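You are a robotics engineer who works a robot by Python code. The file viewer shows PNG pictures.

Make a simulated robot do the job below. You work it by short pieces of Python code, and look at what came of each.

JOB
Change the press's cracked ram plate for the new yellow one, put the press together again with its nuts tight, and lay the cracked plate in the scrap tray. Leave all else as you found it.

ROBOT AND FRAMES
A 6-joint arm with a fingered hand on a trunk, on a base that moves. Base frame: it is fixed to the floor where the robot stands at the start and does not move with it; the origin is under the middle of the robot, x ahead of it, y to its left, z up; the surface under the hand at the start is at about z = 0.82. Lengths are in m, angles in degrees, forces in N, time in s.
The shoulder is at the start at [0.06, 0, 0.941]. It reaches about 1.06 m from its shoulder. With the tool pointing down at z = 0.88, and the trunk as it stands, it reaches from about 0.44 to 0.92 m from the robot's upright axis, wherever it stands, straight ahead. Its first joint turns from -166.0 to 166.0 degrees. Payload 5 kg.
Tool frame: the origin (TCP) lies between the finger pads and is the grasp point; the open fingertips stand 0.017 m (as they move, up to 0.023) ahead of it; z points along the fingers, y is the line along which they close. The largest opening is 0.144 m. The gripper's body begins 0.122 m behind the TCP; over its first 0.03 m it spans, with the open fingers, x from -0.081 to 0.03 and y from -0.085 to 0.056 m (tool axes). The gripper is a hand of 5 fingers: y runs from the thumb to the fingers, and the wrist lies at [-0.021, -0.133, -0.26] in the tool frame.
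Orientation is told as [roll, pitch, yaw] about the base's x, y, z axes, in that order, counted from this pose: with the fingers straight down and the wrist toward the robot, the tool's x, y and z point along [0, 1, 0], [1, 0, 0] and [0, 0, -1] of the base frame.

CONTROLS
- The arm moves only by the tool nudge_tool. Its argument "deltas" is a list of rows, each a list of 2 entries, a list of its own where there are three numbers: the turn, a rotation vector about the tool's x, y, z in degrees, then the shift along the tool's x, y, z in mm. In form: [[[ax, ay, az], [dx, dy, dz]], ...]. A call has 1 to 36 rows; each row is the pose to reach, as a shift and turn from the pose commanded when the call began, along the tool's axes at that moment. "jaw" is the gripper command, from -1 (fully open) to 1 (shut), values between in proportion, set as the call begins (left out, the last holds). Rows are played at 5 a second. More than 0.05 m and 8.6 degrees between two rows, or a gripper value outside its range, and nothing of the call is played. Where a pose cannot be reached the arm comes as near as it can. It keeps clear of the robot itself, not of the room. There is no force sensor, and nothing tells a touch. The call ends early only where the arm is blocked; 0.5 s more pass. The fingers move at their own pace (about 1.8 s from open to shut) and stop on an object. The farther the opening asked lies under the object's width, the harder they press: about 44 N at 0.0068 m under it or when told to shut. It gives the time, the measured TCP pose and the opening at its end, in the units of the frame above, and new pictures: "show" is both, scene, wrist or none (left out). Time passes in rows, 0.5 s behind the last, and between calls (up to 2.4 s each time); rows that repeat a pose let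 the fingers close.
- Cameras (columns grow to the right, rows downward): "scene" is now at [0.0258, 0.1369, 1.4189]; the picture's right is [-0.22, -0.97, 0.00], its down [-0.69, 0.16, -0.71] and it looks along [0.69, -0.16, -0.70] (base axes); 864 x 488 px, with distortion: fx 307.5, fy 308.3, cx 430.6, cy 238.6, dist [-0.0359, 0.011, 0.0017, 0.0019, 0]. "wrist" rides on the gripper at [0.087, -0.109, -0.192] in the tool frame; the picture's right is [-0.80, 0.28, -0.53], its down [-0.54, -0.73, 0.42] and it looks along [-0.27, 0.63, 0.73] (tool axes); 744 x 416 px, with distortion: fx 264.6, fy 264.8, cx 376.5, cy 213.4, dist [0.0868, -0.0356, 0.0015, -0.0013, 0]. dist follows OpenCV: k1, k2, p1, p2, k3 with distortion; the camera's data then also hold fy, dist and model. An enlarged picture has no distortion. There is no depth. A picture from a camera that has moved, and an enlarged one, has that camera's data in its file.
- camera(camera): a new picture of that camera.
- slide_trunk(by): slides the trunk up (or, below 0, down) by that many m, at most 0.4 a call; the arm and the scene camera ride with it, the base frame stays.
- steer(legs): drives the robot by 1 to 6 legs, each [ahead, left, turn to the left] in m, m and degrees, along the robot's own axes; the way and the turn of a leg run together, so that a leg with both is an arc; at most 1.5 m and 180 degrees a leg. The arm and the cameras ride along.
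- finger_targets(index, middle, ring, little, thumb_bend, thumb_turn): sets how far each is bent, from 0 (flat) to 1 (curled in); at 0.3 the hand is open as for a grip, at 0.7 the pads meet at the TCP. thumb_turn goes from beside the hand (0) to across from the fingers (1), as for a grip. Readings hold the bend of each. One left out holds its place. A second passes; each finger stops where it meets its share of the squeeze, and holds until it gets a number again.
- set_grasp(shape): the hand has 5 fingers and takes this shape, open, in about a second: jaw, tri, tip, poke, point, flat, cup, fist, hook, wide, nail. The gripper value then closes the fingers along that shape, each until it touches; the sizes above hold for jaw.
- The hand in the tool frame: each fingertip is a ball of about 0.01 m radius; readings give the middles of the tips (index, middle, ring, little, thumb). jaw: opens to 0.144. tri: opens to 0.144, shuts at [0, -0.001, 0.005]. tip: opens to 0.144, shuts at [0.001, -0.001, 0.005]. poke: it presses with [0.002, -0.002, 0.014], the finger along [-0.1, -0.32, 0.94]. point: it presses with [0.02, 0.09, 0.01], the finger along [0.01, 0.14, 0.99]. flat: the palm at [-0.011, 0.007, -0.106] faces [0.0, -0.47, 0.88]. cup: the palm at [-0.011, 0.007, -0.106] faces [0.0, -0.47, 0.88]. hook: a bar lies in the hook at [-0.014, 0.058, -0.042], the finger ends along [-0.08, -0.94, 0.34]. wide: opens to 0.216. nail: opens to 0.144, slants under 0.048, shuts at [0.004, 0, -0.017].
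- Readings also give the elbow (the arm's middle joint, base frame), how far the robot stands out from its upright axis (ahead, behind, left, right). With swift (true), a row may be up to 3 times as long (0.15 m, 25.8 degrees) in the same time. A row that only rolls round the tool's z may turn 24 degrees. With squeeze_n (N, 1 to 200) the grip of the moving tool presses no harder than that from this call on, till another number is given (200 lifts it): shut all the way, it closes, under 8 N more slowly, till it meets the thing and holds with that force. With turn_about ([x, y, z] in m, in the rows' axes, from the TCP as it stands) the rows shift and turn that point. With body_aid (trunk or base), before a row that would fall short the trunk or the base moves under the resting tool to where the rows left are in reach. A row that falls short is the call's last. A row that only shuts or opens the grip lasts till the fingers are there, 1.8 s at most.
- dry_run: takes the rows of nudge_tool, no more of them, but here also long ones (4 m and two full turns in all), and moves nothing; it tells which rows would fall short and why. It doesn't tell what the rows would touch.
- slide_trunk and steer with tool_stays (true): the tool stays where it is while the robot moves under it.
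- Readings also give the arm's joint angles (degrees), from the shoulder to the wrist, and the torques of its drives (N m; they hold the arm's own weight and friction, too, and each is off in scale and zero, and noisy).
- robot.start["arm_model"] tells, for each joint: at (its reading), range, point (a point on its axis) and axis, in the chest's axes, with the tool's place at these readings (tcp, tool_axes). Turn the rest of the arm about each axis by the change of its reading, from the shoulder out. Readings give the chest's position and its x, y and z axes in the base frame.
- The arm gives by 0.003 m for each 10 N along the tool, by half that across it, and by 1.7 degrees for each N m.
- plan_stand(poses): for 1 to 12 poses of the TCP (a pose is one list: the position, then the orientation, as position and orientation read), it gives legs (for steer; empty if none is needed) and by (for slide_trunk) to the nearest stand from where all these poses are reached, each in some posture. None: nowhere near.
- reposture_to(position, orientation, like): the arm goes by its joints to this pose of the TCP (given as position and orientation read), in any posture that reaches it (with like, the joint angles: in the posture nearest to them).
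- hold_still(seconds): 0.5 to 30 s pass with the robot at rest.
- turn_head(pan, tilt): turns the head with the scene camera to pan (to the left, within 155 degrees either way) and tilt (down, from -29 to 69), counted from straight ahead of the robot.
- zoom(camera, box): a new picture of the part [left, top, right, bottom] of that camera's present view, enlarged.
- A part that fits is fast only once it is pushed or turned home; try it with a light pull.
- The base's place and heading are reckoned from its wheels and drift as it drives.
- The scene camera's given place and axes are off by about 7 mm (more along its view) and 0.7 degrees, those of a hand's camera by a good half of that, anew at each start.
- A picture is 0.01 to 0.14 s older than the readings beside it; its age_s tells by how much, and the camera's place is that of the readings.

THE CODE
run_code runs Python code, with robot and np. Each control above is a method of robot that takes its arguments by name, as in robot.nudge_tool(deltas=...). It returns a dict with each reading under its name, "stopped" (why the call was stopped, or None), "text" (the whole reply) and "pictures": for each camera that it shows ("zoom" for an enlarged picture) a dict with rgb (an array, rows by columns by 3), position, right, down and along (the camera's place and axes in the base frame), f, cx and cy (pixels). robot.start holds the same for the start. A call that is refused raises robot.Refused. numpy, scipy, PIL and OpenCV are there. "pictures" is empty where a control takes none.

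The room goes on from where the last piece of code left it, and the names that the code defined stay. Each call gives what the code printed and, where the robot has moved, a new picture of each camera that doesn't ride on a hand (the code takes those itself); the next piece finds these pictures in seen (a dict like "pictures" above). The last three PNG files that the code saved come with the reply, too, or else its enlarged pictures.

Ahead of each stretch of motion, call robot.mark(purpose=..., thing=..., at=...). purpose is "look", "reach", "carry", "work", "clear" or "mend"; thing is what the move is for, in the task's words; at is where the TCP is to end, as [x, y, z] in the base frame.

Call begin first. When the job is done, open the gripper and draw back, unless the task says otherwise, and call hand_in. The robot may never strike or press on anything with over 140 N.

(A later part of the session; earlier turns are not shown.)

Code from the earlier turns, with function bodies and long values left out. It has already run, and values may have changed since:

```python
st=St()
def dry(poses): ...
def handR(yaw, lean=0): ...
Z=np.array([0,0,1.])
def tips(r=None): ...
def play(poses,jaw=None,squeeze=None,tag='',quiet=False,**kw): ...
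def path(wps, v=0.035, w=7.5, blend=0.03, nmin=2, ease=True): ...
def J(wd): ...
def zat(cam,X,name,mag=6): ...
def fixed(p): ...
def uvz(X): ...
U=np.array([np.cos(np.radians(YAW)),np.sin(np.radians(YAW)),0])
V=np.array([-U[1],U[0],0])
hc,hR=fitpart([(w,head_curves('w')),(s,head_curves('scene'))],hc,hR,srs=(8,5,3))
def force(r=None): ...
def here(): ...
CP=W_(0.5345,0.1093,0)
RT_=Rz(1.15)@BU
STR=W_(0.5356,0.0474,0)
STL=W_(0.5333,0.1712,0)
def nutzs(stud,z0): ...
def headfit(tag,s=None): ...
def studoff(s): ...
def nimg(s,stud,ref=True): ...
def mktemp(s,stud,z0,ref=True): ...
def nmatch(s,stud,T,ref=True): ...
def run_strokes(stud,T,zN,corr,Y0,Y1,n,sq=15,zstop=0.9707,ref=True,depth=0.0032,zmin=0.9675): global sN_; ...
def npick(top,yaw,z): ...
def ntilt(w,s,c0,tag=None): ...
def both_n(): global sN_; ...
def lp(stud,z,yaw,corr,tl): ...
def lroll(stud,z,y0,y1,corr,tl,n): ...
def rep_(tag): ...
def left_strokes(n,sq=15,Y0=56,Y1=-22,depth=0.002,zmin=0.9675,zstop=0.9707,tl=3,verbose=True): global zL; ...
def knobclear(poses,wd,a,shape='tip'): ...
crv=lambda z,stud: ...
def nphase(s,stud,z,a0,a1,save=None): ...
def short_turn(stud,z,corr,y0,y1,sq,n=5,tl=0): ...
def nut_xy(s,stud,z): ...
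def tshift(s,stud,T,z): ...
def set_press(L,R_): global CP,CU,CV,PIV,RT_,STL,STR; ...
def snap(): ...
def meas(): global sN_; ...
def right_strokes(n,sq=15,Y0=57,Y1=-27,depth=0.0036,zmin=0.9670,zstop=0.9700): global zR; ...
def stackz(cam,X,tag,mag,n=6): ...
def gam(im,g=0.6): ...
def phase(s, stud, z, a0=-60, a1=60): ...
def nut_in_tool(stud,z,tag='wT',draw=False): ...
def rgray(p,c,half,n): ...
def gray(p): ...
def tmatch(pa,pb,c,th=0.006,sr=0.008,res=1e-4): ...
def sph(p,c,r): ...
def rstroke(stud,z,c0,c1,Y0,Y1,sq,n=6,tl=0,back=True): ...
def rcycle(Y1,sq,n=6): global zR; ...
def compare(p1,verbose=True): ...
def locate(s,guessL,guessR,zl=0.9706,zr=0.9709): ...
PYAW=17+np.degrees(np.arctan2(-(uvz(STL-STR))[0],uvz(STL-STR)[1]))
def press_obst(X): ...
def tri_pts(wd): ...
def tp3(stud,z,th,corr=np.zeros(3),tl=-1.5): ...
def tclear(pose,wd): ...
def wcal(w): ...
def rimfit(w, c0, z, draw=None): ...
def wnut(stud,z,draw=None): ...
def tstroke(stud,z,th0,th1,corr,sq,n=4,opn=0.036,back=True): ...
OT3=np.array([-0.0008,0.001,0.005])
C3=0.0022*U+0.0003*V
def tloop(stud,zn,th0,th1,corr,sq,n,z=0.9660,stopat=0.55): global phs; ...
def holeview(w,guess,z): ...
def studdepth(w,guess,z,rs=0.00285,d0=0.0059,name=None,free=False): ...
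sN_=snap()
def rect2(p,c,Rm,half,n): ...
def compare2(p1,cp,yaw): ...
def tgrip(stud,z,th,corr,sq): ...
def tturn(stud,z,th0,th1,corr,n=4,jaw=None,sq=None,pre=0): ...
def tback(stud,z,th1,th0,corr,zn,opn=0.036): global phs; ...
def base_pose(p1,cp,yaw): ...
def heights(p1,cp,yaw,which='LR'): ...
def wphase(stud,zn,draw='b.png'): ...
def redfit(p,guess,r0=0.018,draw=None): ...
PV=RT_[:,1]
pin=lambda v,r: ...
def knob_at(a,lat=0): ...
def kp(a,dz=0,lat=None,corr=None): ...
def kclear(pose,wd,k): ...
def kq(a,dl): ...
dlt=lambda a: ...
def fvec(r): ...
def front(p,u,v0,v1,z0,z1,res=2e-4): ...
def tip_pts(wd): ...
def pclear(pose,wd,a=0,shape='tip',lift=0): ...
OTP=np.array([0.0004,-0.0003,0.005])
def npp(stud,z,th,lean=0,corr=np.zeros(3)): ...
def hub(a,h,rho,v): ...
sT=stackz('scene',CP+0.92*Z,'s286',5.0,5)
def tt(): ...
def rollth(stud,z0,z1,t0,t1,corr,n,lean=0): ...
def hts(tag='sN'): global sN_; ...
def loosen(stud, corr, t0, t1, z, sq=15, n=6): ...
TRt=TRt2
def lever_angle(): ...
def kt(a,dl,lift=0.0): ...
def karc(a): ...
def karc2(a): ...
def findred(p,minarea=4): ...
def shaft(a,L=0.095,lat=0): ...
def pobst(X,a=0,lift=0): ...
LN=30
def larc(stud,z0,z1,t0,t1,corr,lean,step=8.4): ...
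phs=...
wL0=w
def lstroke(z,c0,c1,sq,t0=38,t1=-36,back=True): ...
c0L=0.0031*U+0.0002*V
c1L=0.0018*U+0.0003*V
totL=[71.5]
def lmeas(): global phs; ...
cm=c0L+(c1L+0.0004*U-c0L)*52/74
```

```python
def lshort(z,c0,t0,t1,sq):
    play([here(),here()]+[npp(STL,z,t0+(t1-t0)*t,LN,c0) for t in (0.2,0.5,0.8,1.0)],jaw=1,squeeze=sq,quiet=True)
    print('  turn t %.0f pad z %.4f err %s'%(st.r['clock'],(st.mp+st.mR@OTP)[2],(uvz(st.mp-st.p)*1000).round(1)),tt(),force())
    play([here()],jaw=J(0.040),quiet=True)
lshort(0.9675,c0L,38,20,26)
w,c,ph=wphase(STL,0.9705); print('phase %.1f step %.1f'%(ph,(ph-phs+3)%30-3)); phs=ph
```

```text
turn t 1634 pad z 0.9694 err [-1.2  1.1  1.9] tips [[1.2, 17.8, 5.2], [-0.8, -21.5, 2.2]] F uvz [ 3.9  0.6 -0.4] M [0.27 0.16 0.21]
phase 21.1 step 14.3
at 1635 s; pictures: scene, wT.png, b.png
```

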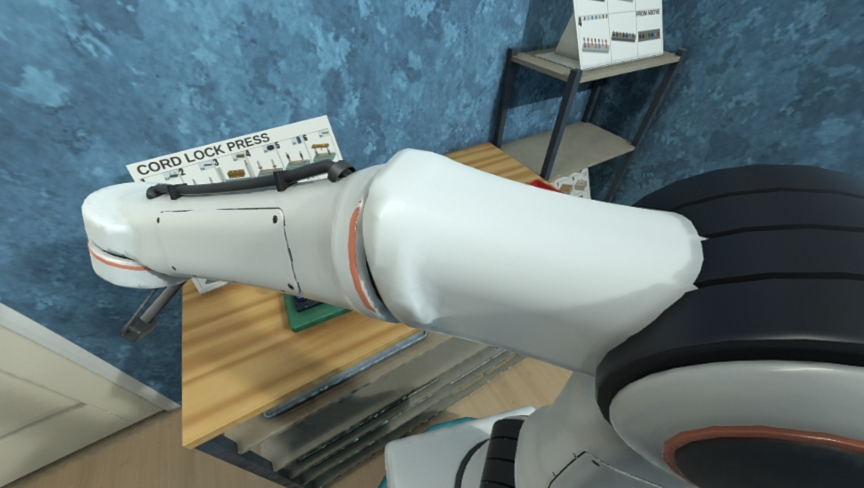

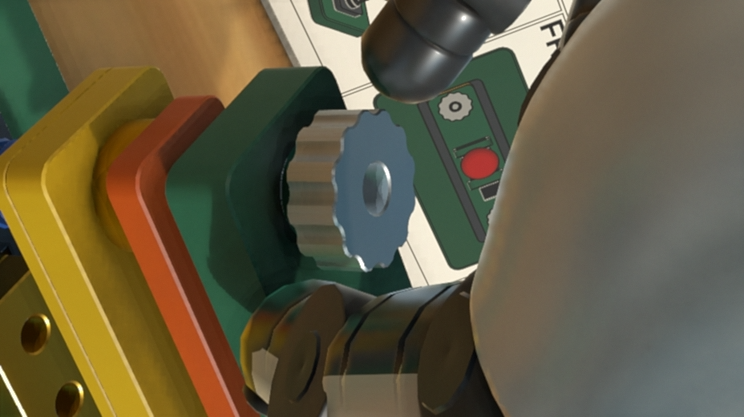

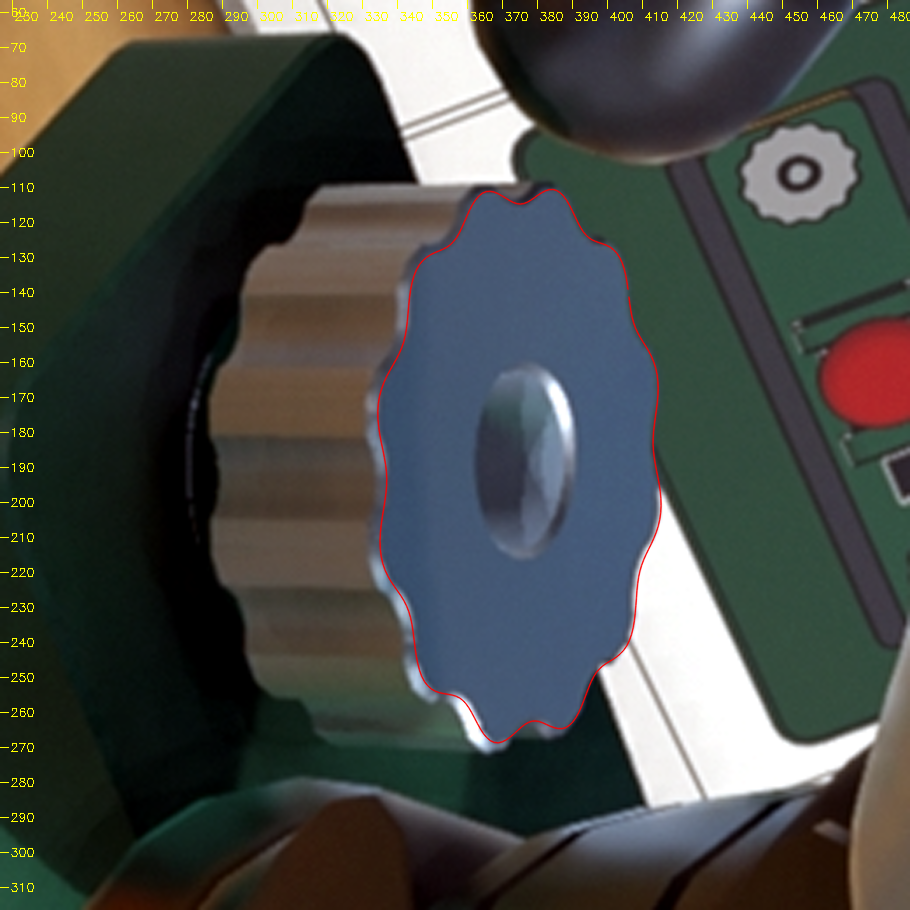

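```python
def lshort(z,c0,t0,t1,sq):
    n=int(np.ceil(abs(t1-t0)/6.5))
    play([here(),here()]+[npp(STL,z,t0+(t1-t0)*t,LN,c0) for t in np.arange(1,n+1)/n],jaw=1,squeeze=sq,quiet=True)
    print('  turn t %.0f pad z %.4f err %s'%(st.r['clock'],(st.mp+st.mR@OTP)[2],(uvz(st.mp-st.p)*1000).round(1)),tt(),force())
    play([here()],jaw=J(0.040),quiet=True)
lshort(0.9668,0.0025*U+0.0002*V,20,-10,26)
w,c,ph=wphase(STL,0.9705); print('phase %.1f step %.1f'%(ph,(ph-phs+3)%30-3)); phs=ph
```

```text
turn t 1638 pad z 0.9670 err [-1.1  1.5  0.2] tips [[-0.2, 21.3, 4.5], [-1.9, -21.9, 4.1]] F uvz [ 6.1  6.3 -2. ] M [0.01 0.28 0.11]
phase 12.6 step 21.5
at 1640 s; pictures: scene, wT.png, b.png
```

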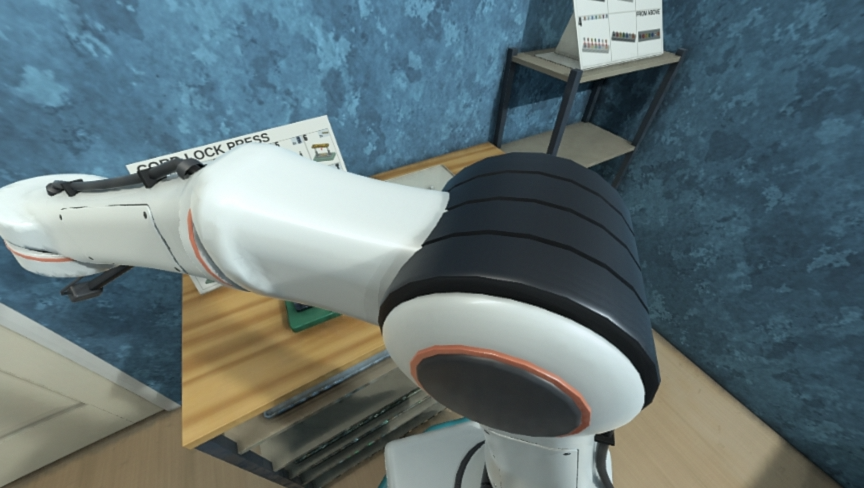

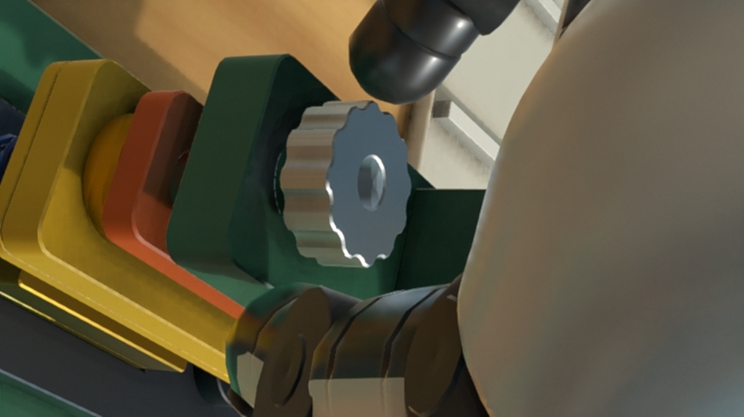

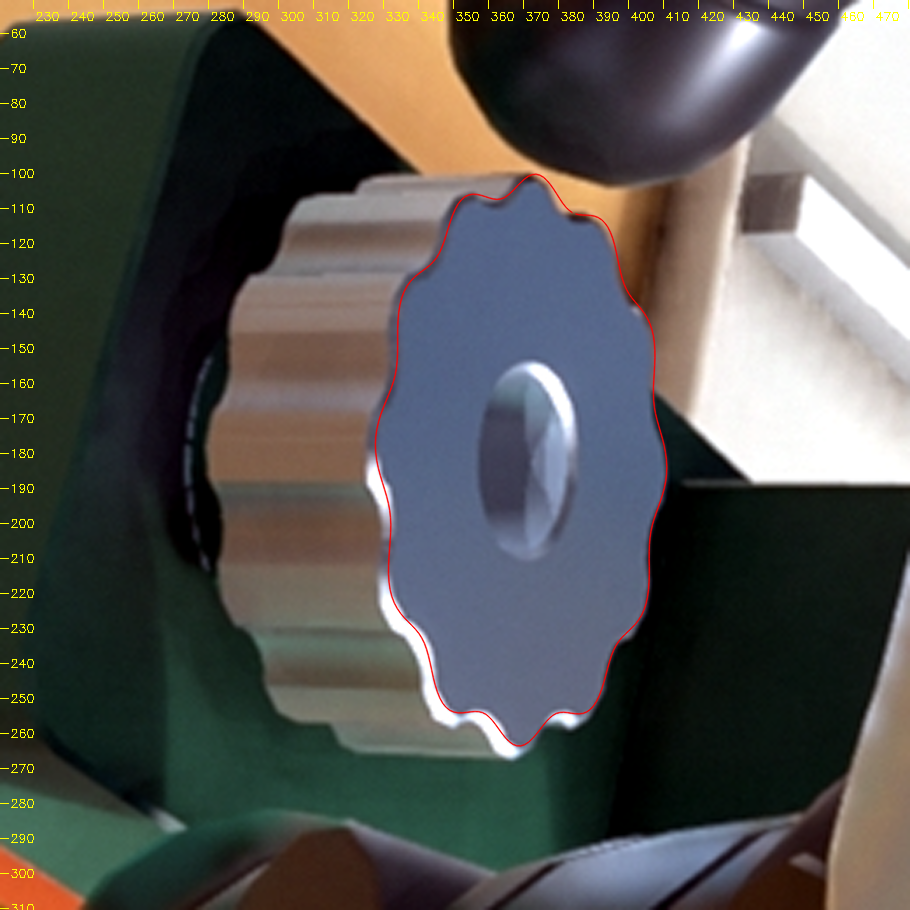

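```python
lshort(0.9668,0.0020*U+0.0002*V,-10,-29,28)
w,c,ph=wphase(STL,0.9705); print('phase %.1f step %.1f'%(ph,(ph-phs+5)%30-5)); phs=ph
```

```text
turn t 1642 pad z 0.9712 err [1.2 4.9 4.4] tips [[3.6, 15.3, 3.2], [3.3, -15.6, 2.2]] F uvz [19.4 22.8  1.2] M [0.38 0.26 0.41]
phase 14.6 step 2.0
at 1643 s; pictures: scene, wT.png, b.png
```

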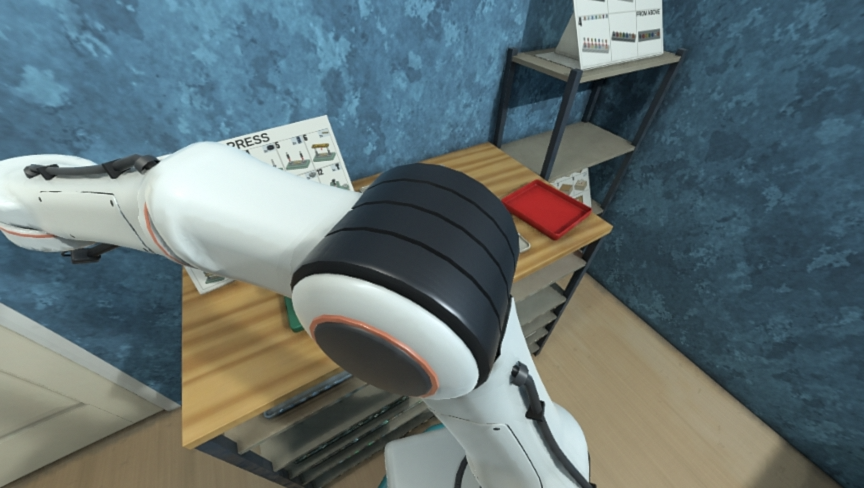

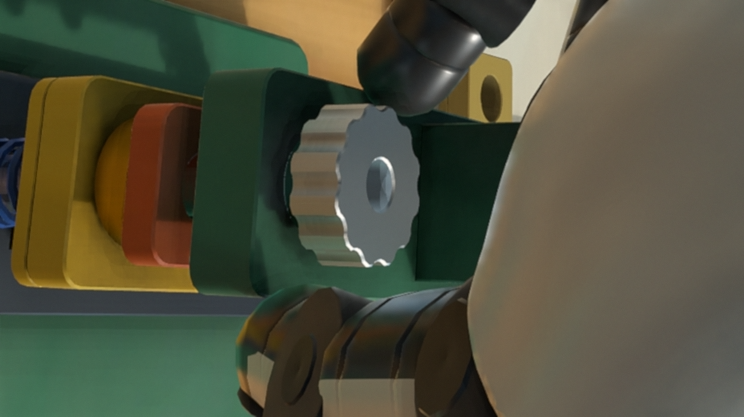

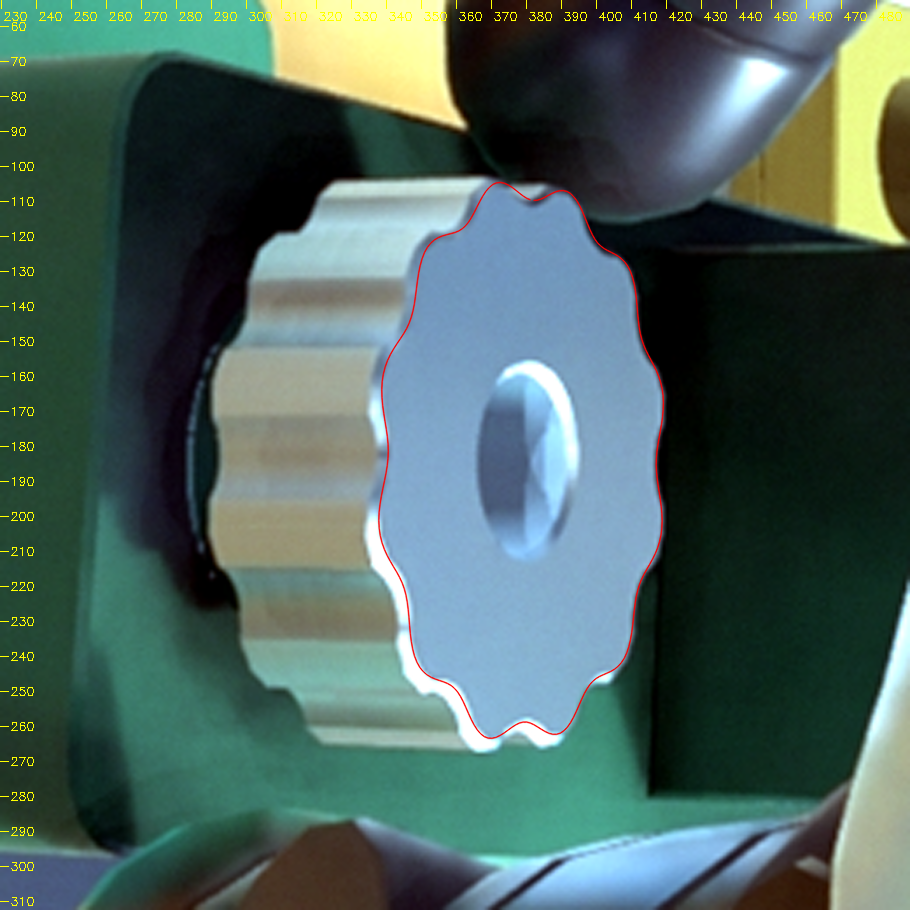

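```python
CR=0.0017*U+0.0002*V
qR=npp(STR,0.9710,39,0,CR); hv=(qR[0]+0.020*Z,qR[1])
m0=(st.p+0.045*Z+0.010*PV,handR(PYAW-22,29))
m1=(np.r_[(st.p+0.004*PV)[:2],1.105],handR(PYAW-4,20))
m2=(np.r_[(CP+0.004*PV)[:2],1.122],handR(PYAW+12,10))
m3=(np.r_[(qR[0]-0.004*PV)[:2],1.10],handR(PYAW+26,2))
m4=(qR[0]+0.06*Z-0.004*PV,handR(PYAW+36,0))
ps=path([m0,m1,m2,m3,m4,hv],v=0.03,w=8.3,blend=0.02)
cl=[pclear(p,0.040) for p in ps]; print([c['shaft'] for c in cl],[min(c['ears'],c['pin']) for c in cl])
if min(min(c['shaft'],c['ears'],c['pin']) for c in cl)>=8:
    robot.mark(purpose="reach",thing="right nut",at=[float(x) for x in qR[0]])
    play(ps,quiet=True); rep_('hover')
    print(hts())
    for nm,g,z in (('L',STL,0.9704),('R',STR,0.9747)):
        c=nut_xy(sN_,g,z); c2,ph=rimfit(sN_,c,z); print(nm,uvz(c-g)*1000,'phase %.1f'%ph)
```

```text
[19, 23, 31, 46, 56, 49, 33, 28, 28, 38, 44, 39, 33, 29, 23] [20, 25, 35, 57, 82, 97, 100, 103, 97, 89, 73, 46, 23, 14, 9]
  hover: t 1647 err [-3.3  0.2  2.3] w 0.0373 tips [[-0.1, 30.4, 5.5], [0.2, -31.0, 5.8]] F uvz [ 0.  -0.3 -0.5] M [-0.05  0.14  0.06]
  left +-0.09 (lat 0.0 q 0.91) right +4.24 (lat 0.0 q 0.95) | base shift R [-0.04 -0.07] L [-0.08 -0.03] q 0.99 0.97
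(np.float64(-1.5885436965704967e-05), np.float64(0.004264510650021869), 0.9053187370300293, 0.9530201554298401)
L [-0.0548  0.0455  0.    ] phase 13.9
R [0.2917 0.6683 0.    ] phase 20.5
at 1647 s; pictures: scene, sN.png
```

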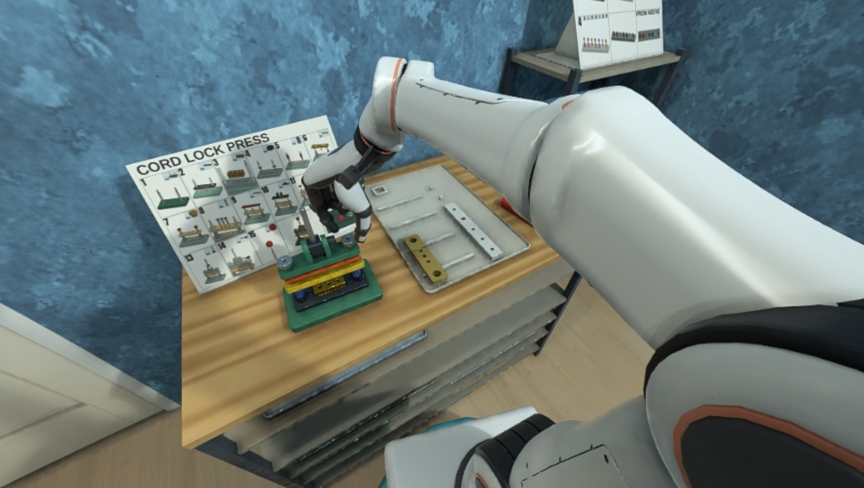

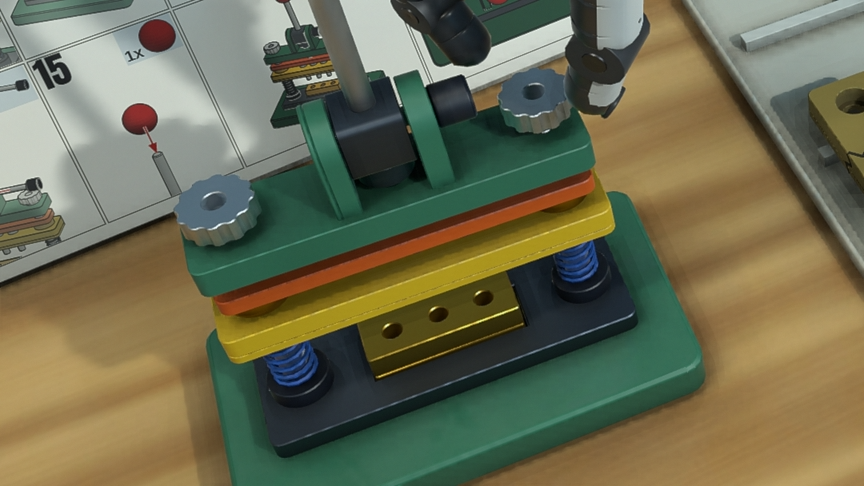

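```python
def hts_r():
    global sN_
    sN_=fixed(zat('scene',CP+0.92*Z,'sN',5.0)); b=nmatch(sN_,STR,TRt,False)
    d,q=tmatch(sT,sN_,CP+RT_@np.array([-0.021,-0.078,0])+0.846*Z,0.008,sr=0.006)
    h=b[0]-0.9704-(d@TRt['ray'])/(TRt['ray']@TRt['ray']); c=nut_xy(sN_,STR,0.9704+h); c2,ph=rimfit(sN_,c,0.9704+h)
    return h,ph,b[2],np.linalg.norm(d)
def tighten_r(n,hstop,sq=15,t0=39,t1=-43):
    global hR,phR
    for i in range(n):
        z=max(0.9676,0.9704+hR-0.0042)
        play([here()]+rollth(STR,z,z-0.0003,t0,t1,CR,6),jaw=1,squeeze=sq,quiet=True); txt='t %.0f turn z %.4f err %s %s %s'%(st.r['clock'],st.mp[2],(uvz(st.mp-st.p)*1000).round(1),tt(),force()[:26])
        if st.bad: break
        z=max(0.9676,z-0.0003)
        play([here(),npp(STR,z,t1+4,0,CR)]+rollth(STR,z,z,t1+4,t0,CR,5),jaw=J(0.039),quiet=True)
        if st.bad: break
        h,ph,q,sh=hts_r(); print(txt,'| h %.2f dz %.2f step %.1f q %.2f shift %.1f'%(h*1000,(h-hR)*1000,(ph-phR)%30,q,sh*1000))
        stop=h>hR-0.00012 or h<hstop or q<0.6 or sh>0.0008; hR,phR=h,ph
        if stop: break
hR,phR=0.00426,20.5
robot.mark(purpose="work",thing="right nut",at=[float(x) for x in npp(STR,0.9676,39,0,CR)[0]])
q=npp(STR,0.9704,39,0,CR+0.0006*U); play(path([q],v=0.014),jaw=J(0.039),quiet=True); rep_('down')
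tighten_r(7,0.0005)
```

```text
down: t 1648 err [-2.8 -2.   1.9] w 0.0371 tips [[-0.1, 30.4, 5.5], [0.2, -31.0, 5.8]] F uvz [ 0.3 -0.3 -1.1] M [-0.01  0.16 -0.01]
t 1651 turn z 0.9765 err [-2.7 -0.7  1.3] tips [[0.6, 21.6, 5.4], [0.6, -22.6, 4.1]] F uvz [ 4.6 -0.1 -0.1] M [ | h 4.07 dz -0.19 step 15.9 q 0.94 shift 0.1
t 1657 turn z 0.9761 err [-1.8  0.6  1.1] tips [[0.9, 22.7, 5.6], [0.5, -19.9, 3.2]] F uvz [ 1.   3.1 -0.7] M [ | h 3.76 dz -0.31 step 17.9 q 0.94 shift 0.2
t 1662 turn z 0.9766 err [-2.8 -0.2  1.9] tips [[0.9, 21.9, 5.7], [1.0, -21.2, 3.6]] F uvz [ 6.3  0.8 -3.7] M [ | h 3.47 dz -0.29 step 12.8 q 0.89 shift 0.1
t 1668 turn z 0.9750 err [-4.  -0.4  0.6] tips [[0.1, 23.0, 4.5], [0.8, -20.8, 3.8]] F uvz [-1.5  4.3 -4.1] M [ | h 3.21 dz -0.26 step 19.4 q 0.95 shift 0.1
t 1674 turn z 0.9742 err [-2.5 -0.2  0.1] tips [[1.0, 22.9, 3.8], [-0.7, -20.5, 3.6]] F uvz [ 1.7  3.2 -0.9] M [ | h 2.96 dz -0.24 step 11.1 q 0.94 shift 0.2
t 1681 turn z 0.9744 err [-2.4  0.3  0.5] tips [[0.6, 22.8, 5.7], [2.0, -20.3, 3.7]] F uvz [ 3.6  5.2 -3.9] M [ | h 2.67 dz -0.30 step 23.3 q 0.97 shift 0.1
t 1687 turn z 0.9746 err [-2.  -1.7  1. ] tips [[1.3, 19.1, 5.0], [1.2, -18.9, 2.8]] F uvz [ 5.8  4.  -2.7] M [ | h 2.34 dz -0.33 step 26.4 q 0.90 shift 0.1
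at 1690 s; pictures: scene, sN.png
```

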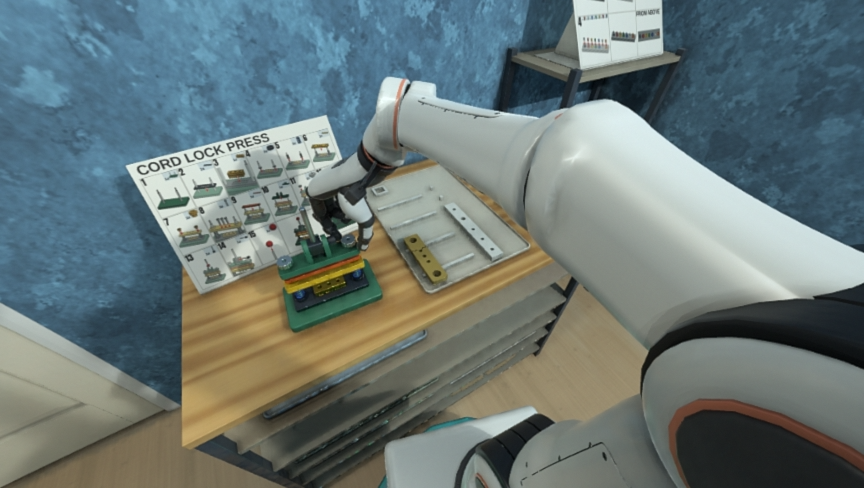

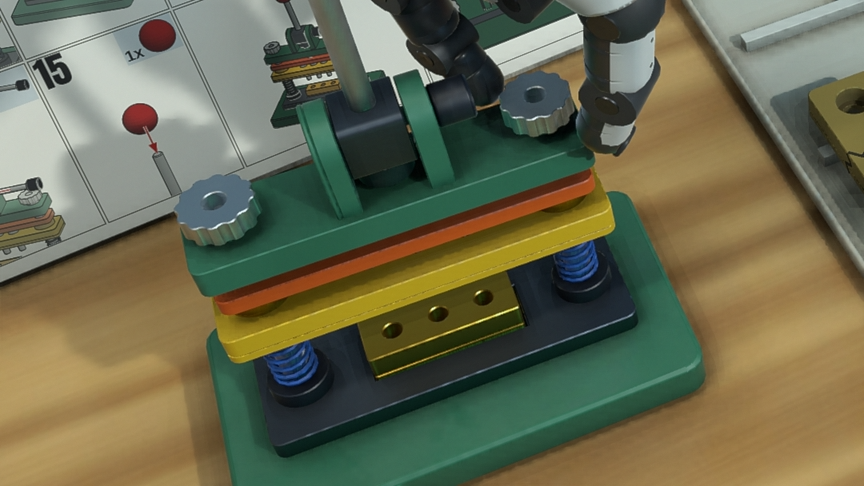

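```python
tighten_r(8,0.00045)
```

```text
t 1693 turn z 0.9743 err [-2.3 -0.4  1.1] tips [[1.7, 21.6, 6.0], [1.0, -21.2, 3.8]] F uvz [3.3 6.8 1.2] M [ 0. | h 2.00 dz -0.34 step 28.7 q 0.90 shift 0.1
t 1699 turn z 0.9742 err [-2.1  0.3  1.3] tips [[2.1, 18.8, 5.7], [-0.8, -18.4, 4.1]] F uvz [ 4.9  1.1 -1.3] M [ | h 1.90 dz -0.10 step 0.6 q 0.92 shift 0.1
at 1702 s; pictures: scene, sN.png
```

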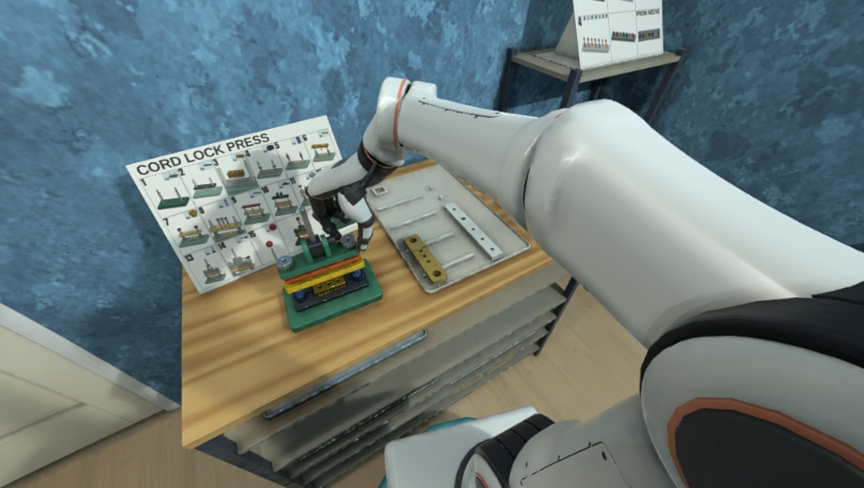

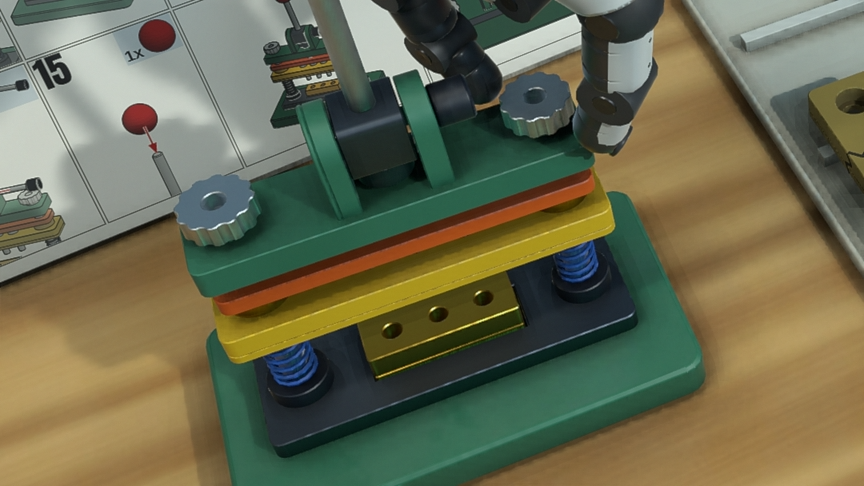

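```python
def tighten_r(n,hstop,sq=18,t0=39,t1=-43,zmin=0.9672):
    global hR,phR
    weak=0
    for i in range(n):
        z=max(zmin,0.9704+hR-0.0048)
        play([here(),here()]+rollth(STR,z,z-0.0003,t0,t1,CR,6),jaw=1,squeeze=sq,quiet=True); txt='t %.0f turn z %.4f err %s %s %s'%(st.r['clock'],st.mp[2],(uvz(st.mp-st.p)*1000).round(1),tt(),force()[:24])
        if st.bad: break
        skid=abs(tips()[4][0])>0.006 or abs(tips()[0][0])>0.006
        z=max(zmin,z-0.0003)
        play([here(),npp(STR,z,t1+4,0,CR)]+rollth(STR,z,z,t1+4,t0,CR,5),jaw=J(0.039),quiet=True)
        if st.bad: break
        h,ph,q,sh=hts_r(); print(txt,'| h %.2f dz %.2f step %.1f q %.2f shift %.1f'%(h*1000,(h-hR)*1000,(ph-phR)%30,q,sh*1000))
        weak=weak+1 if h>hR-0.00014 else 0
        stop=weak>=2 or skid or h<hstop or q<0.6 or sh>0.0008; hR,phR=h,ph
        if stop: break
tighten_r(7,0.00042)
```

```text
t 1705 turn z 0.9739 err [-2.8  0.1  1.7] tips [[1.8, 19.4, 3.9], [-0.7, -17.3, 3.0]] F uvz [-0.9  1.   1. ] M | h 1.60 dz -0.30 step 1.4 q 0.96 shift 0.1
t 1711 turn z 0.9743 err [-3.8 -1.8  2.4] tips [[1.0, 18.1, 6.4], [1.8, -18.1, 3.9]] F uvz [-1.6 -0.4  7.1] M | h 1.57 dz -0.03 step 13.0 q 0.94 shift 0.1
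t 1717 turn z 0.9733 err [-4.9 -5.3  1.4] tips [[1.0, 15.2, 5.1], [-7.6, -12.6, 3.4]] F uvz [-15.  -15.8   6.7 | h 1.56 dz -0.01 step 1.7 q 0.91 shift 0.1
at 1721 s; pictures: scene, sN.png
```

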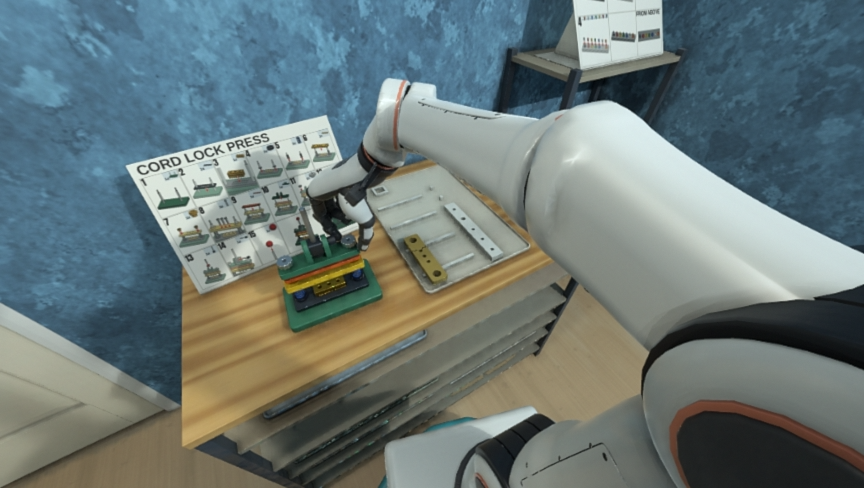

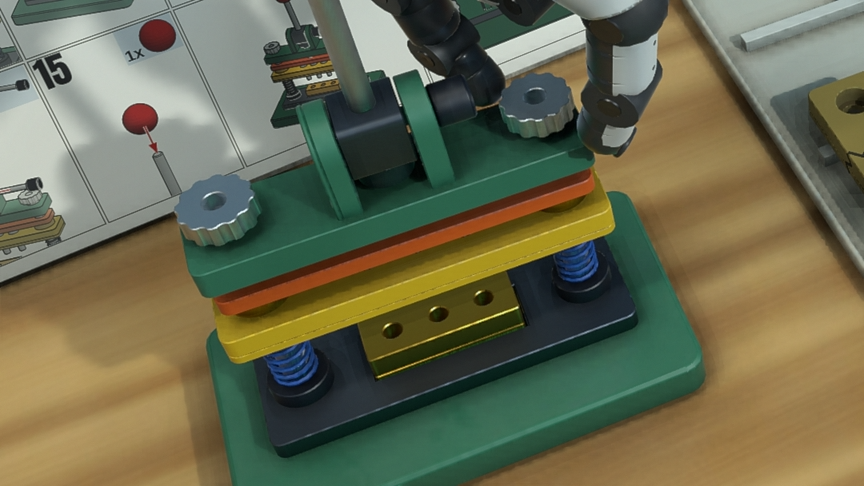

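```python
import time, inspect
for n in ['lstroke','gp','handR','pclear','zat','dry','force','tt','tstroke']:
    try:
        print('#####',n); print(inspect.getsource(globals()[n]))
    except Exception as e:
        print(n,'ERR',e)
print('LN',LN,'OTP',OTP,'OT3',OT3,'CR',uvz(CR),'C3',uvz(C3))
s=zat('scene',CP+0.95*Z,'a292',2.5)
```

```text
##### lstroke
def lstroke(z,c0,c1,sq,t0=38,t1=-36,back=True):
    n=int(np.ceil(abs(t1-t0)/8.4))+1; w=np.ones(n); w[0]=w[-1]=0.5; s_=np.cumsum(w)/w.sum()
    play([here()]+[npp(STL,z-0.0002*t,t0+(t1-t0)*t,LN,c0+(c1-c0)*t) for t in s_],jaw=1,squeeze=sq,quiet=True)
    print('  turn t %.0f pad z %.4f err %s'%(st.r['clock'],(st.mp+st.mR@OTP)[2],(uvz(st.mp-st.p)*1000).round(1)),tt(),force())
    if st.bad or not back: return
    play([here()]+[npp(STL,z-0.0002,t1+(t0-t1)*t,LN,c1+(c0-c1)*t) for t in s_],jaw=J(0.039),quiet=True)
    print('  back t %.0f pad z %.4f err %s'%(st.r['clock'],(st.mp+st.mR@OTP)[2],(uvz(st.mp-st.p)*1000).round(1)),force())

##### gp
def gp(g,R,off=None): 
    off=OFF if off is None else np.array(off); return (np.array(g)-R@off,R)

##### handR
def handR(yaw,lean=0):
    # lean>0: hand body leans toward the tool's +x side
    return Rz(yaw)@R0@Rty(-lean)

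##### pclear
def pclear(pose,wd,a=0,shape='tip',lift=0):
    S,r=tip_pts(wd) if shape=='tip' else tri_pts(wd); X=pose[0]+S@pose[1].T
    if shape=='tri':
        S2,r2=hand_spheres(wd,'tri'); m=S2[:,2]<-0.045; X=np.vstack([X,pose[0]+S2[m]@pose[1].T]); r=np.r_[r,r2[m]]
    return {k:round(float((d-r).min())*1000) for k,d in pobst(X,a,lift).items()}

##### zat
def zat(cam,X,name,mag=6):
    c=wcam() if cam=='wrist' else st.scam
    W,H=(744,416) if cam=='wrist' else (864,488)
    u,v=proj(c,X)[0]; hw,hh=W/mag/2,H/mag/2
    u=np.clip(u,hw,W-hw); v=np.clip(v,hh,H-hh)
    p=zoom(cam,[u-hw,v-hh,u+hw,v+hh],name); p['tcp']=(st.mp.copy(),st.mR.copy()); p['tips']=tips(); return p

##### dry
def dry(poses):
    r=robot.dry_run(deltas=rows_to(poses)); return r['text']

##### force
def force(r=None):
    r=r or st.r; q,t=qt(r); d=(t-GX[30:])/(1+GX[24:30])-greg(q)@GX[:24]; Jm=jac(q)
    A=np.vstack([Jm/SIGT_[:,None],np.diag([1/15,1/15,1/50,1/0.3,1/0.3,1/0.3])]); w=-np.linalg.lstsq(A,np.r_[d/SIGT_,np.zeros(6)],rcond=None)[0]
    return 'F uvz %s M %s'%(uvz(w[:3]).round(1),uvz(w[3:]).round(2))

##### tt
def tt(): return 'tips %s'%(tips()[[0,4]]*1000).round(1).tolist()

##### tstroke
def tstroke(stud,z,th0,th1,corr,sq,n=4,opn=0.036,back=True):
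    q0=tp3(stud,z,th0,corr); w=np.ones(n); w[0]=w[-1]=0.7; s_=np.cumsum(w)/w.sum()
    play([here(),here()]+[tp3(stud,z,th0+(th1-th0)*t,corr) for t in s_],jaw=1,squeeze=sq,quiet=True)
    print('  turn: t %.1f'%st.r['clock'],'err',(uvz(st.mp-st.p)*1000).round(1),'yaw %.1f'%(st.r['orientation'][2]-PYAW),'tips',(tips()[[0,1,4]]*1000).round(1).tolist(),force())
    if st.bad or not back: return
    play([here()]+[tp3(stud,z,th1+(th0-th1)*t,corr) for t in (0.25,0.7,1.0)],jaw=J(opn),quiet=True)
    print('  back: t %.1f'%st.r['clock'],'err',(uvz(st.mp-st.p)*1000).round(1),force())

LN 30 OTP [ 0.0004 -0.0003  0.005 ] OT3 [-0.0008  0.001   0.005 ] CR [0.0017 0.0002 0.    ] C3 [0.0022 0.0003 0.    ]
at 1721 s; pictures: a292.png
```

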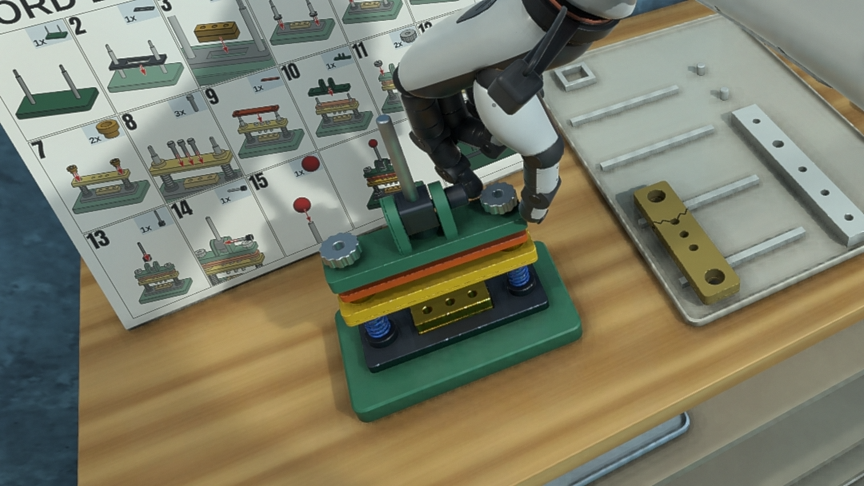

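```python
print(tips()*1000)
for ln in (-15,-20,-25,-30):
    print(ln,[(th,pclear(npp(STR,0.9675,th,ln,CR),0.039)) for th in (39,0,-40)])
    ps=[npp(STR,0.968,39,ln*t,CR) for t in (0.25,0.5,0.75,1)]+larc(STR,0.968,0.968,39,-38,CR,ln)
    print(dry(ps)[:200])
print(st.r.get('joints'))
```

```text
[[ -0.4  30.    4.2]
 [-11.2  -5.2 -66.1]
 [-35.6 -10.4 -79.9]
 [-50.5 -11.6 -88.2]
 [ -0.1 -31.4   3.9]]
-15 [(39, {'head': 2, 'ears': 12, 'pin': 12, 'shaft': 37, 'knob': 37}), (0, {'head': 4, 'ears': 30, 'pin': 23, 'shaft': 53, 'knob': 53}), (-40, {'head': 1, 'ears': 10, 'pin': 7, 'shaft': 32, 'knob': 32})]
every row is in reach
fingertips at the last pose, as now bent (base frame): [[0.519, 0.181, 0.969], [0.474, 0.168, 1.035], [0.459, 0.147, 1.041], [0.451, 0.131, 1.046], [0.463, 0.206, 0.97]]
-20 [(39, {'head': 2, 'ears': 12, 'pin': 12, 'shaft': 37, 'knob': 37}), (0, {'head': 4, 'ears': 30, 'pin': 23, 'shaft': 53, 'knob': 53}), (-40, {'head': 1, 'ears': 10, 'pin': 7, 'shaft': 34, 'knob': 34})]
every row is in reach
fingertips at the last pose, as now bent (base frame): [[0.519, 0.181, 0.969], [0.472, 0.163, 1.032], [0.457, 0.141, 1.036], [0.448, 0.125, 1.039], [0.463, 0.206, 0.97]]
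-25 [(39, {'head': 2, 'ears': 12, 'pin': 12, 'shaft': 37, 'knob': 37}), (0, {'head': 4, 'ears': 30, 'pin': 23, 'shaft': 53, 'knob': 53}), (-40, {'head': 1, 'ears': 10, 'pin': 7, 'shaft': 34, 'knob': 34})]
every row is in reach
fingertips at the last pose, as now bent (base frame): [[0.519, 0.181, 0.969], [0.47, 0.158, 1.029], [0.454, 0.136, 1.03], [0.446, 0.12, 1.032], [0.463, 0.206, 0.97]]
-30 [(39, {'head': 2, 'ears': 12, 'pin': 12, 'shaft': 37, 'knob': 37}), (0, {'head': 4, 'ears': 30, 'pin': 23, 'shaft': 53, 'knob': 53}), (-40, {'head': 1, 'ears': 10, 'pin': 7, 'shaft': 34, 'knob': 34})]
every row is in reach
fingertips at the last pose, as now bent (base frame): [[0.519, 0.181, 0.969], [0.468, 0.153, 1.025], [0.452, 0.132, 1.024], [0.444, 0.115, 1.024], [0.463, 0.206, 0.97]]
None
at 1721 s; pictures: scene
```

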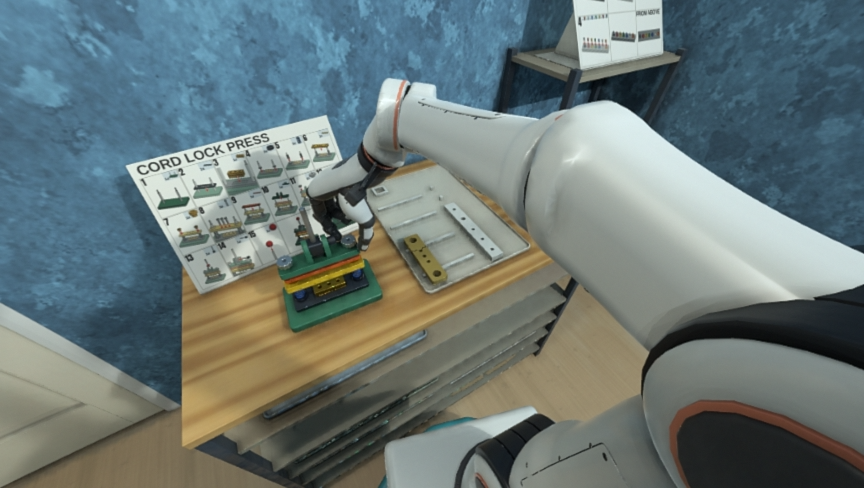

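```python
LNR=-25
def rstroke(z,sq,t0=39,t1=-36,c=None,back=True,zb=None):
    c=CR if c is None else c
    play([here()]+larc(STR,z,z-0.0002,t0,t1,c,LNR),jaw=1,squeeze=sq,quiet=True)
    txt='t %.0f pad z %.4f err %s %s %s'%(st.r['clock'],(st.mp+st.mR@OTP)[2],(uvz(st.mp-st.p)*1000).round(1),tt(),force()[:26])
    skid=abs(tips()[4][0])>0.006 or abs(tips()[0][0])>0.006
    if st.bad or not back: print(txt); return skid
    zb=z-0.0002 if zb is None else zb
    play([here()]+larc(STR,z-0.0002,zb,t1,t0,c,LNR),jaw=J(0.039),quiet=True)
    print(txt,'| back pad z %.4f err %s'%((st.mp+st.mR@OTP)[2],(uvz(st.mp-st.p)*1000).round(1)))
    return skid
robot.mark(purpose='work',thing='right nut',at=[float(x) for x in npp(STR,0.9678,39,LNR,CR)[0]])
play([npp(STR,0.9672+0.0010*t,39,LNR*t,CR) for t in (0.2,0.5,0.8,1.0)],quiet=True)
print('pad z %.4f err %s'%((st.mp+st.mR@OTP)[2],(uvz(st.mp-st.p)*1000).round(1)),force())
h,ph,q,sh=hts_r(); print(h,ph,q,sh)
w,c,phw=wphase(STR,0.9704+hR); print(phw,uvz(c-STR)*1000, (uvz(st.mp+st.mR@OTP-STR)*1000))
```

```text
pad z 0.9677 err [-3.3 -1.9 -0.5] F uvz [ 0.3  1.  -2.4] M [ 0.23 -0.01  0.02]
0.0014274645710860014 12.494070199263106 0.6129557490348816 9.037104e-05
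12.087279051167627 [0.9905 0.4463 0.    ] [ -1.5798  -1.6729 967.7327]
at 1722 s; pictures: scene, sN.png, wT.png, b.png
```

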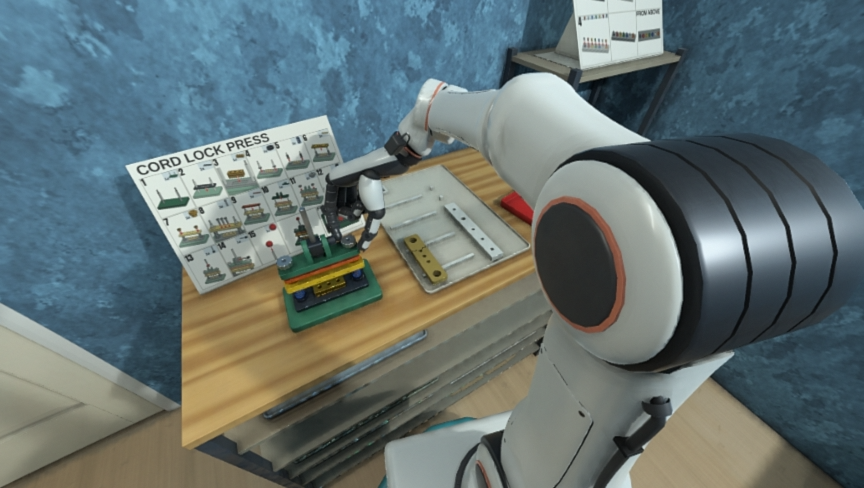

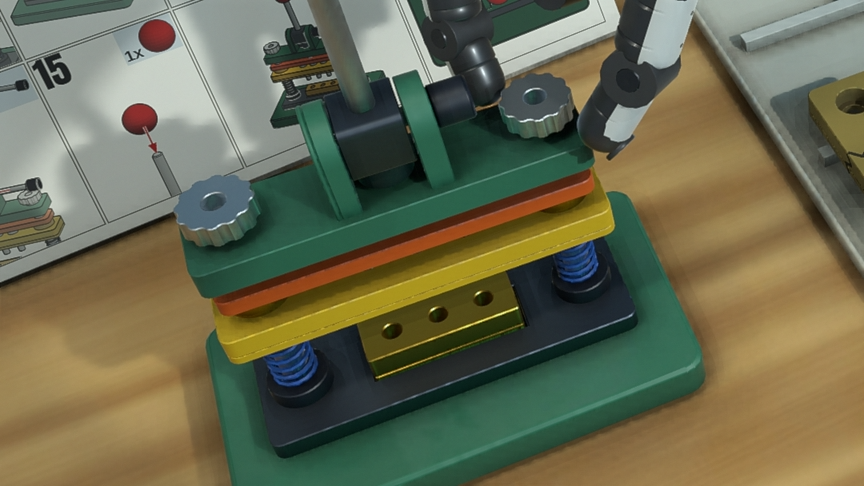

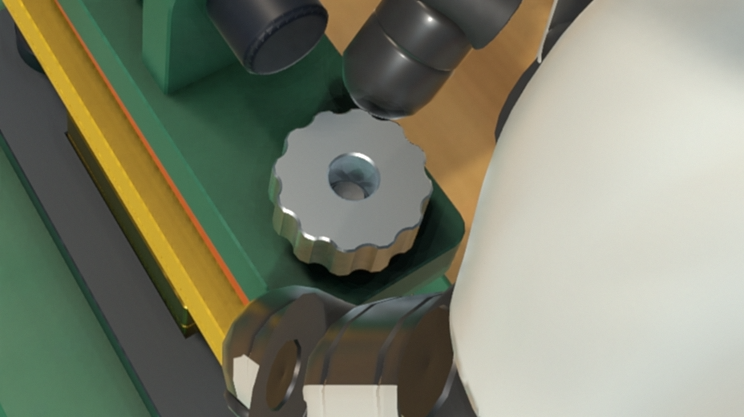

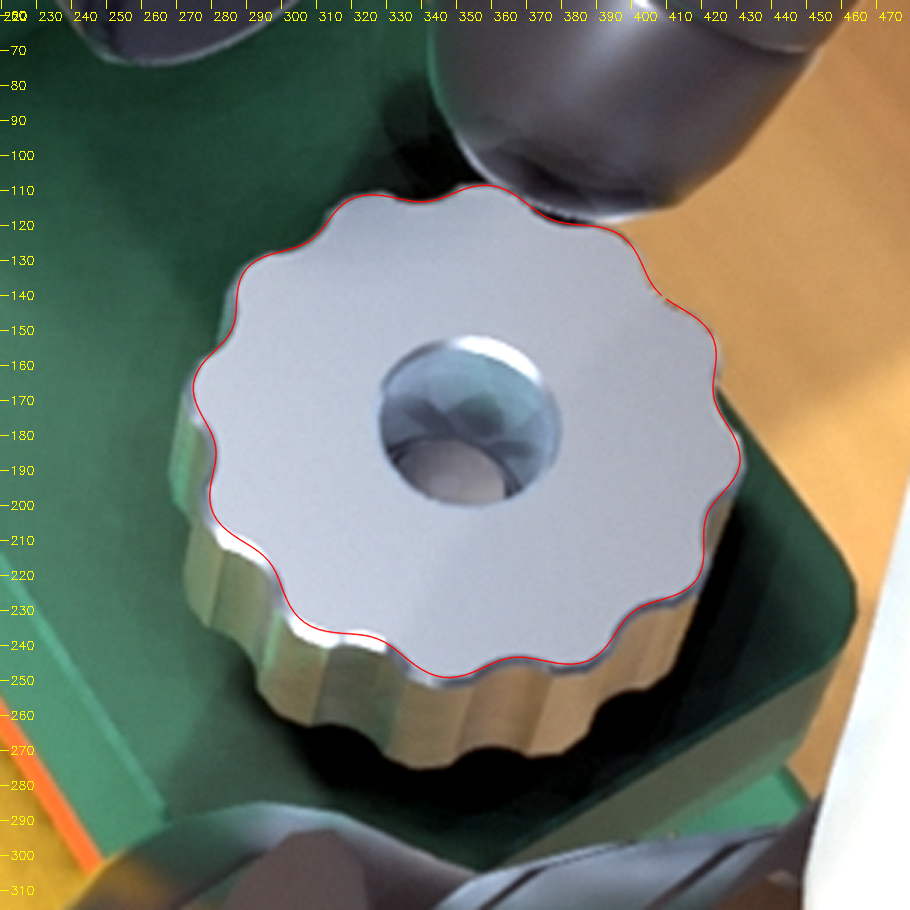

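```python
def rarc(z0,z1,t0,t1,c0,c1):
    n=int(np.ceil(abs(t1-t0)/8.4))+1; w=np.ones(n); w[0]=w[-1]=0.5; s_=np.cumsum(w)/w.sum()
    return [npp(STR,z0+(z1-z0)*t,t0+(t1-t0)*t,LNR,c0+(c1-c0)*t) for t in s_]
def rstroke(z,sq,c0,c1,t0=39,t1=-36,back=True,zb=None):
    q=npp(STR,z,t0,LNR,c0)
    play([q,q]+rarc(z,z-0.0002,t0,t1,c0,c1),jaw=1,squeeze=sq,quiet=True)
    pad=st.mp+st.mR@OTP
    txt='t %.0f pad z %.4f off %s %s %s'%(st.r['clock'],pad[2],(uvz(pad-STR)*1000)[:2].round(1),tt(),force()[:26])
    skid=abs(tips()[4][0])>0.006 or abs(tips()[0][0])>0.006
    if st.bad or not back: print(txt); return skid
    zb=z-0.0002 if zb is None else zb
    play([here()]+rarc(z-0.0002,zb,t1,t0,c1,c0),jaw=J(0.039),quiet=True); pad=st.mp+st.mR@OTP
    print(txt,'| back pad z %.4f off %s'%(pad[2],(uvz(pad-STR)*1000)[:2].round(1)))
    return skid
c0r=CR+0.002*U+0.0017*V; c1r=CR.copy()
rstroke(0.9688,15,c0r,c1r)
h,ph,q,sh=hts_r(); print(h,ph,q,sh)
w,c,ph2=wphase(STR,0.9704+hR); print(ph2,(ph2-phw)%30,uvz(c-STR)*1000); phw=ph2
```

```text
t 1725 pad z 0.9699 off [-1.7  0.2] tips [[1.3, 20.0, 5.3], [0.2, -17.0, 3.2]] F uvz [ 6.3  1.9 -3. ] M [ | back pad z 0.9705 off [ 0.2 -0.8]
0.0010034276032587417 18.926387122530528 0.5726505517959595 8.198114e-05
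18.603222262859816 6.515943211692189 [-0.6015  0.1319  0.    ]
at 1728 s; pictures: scene, sN.png, wT.png, b.png
```

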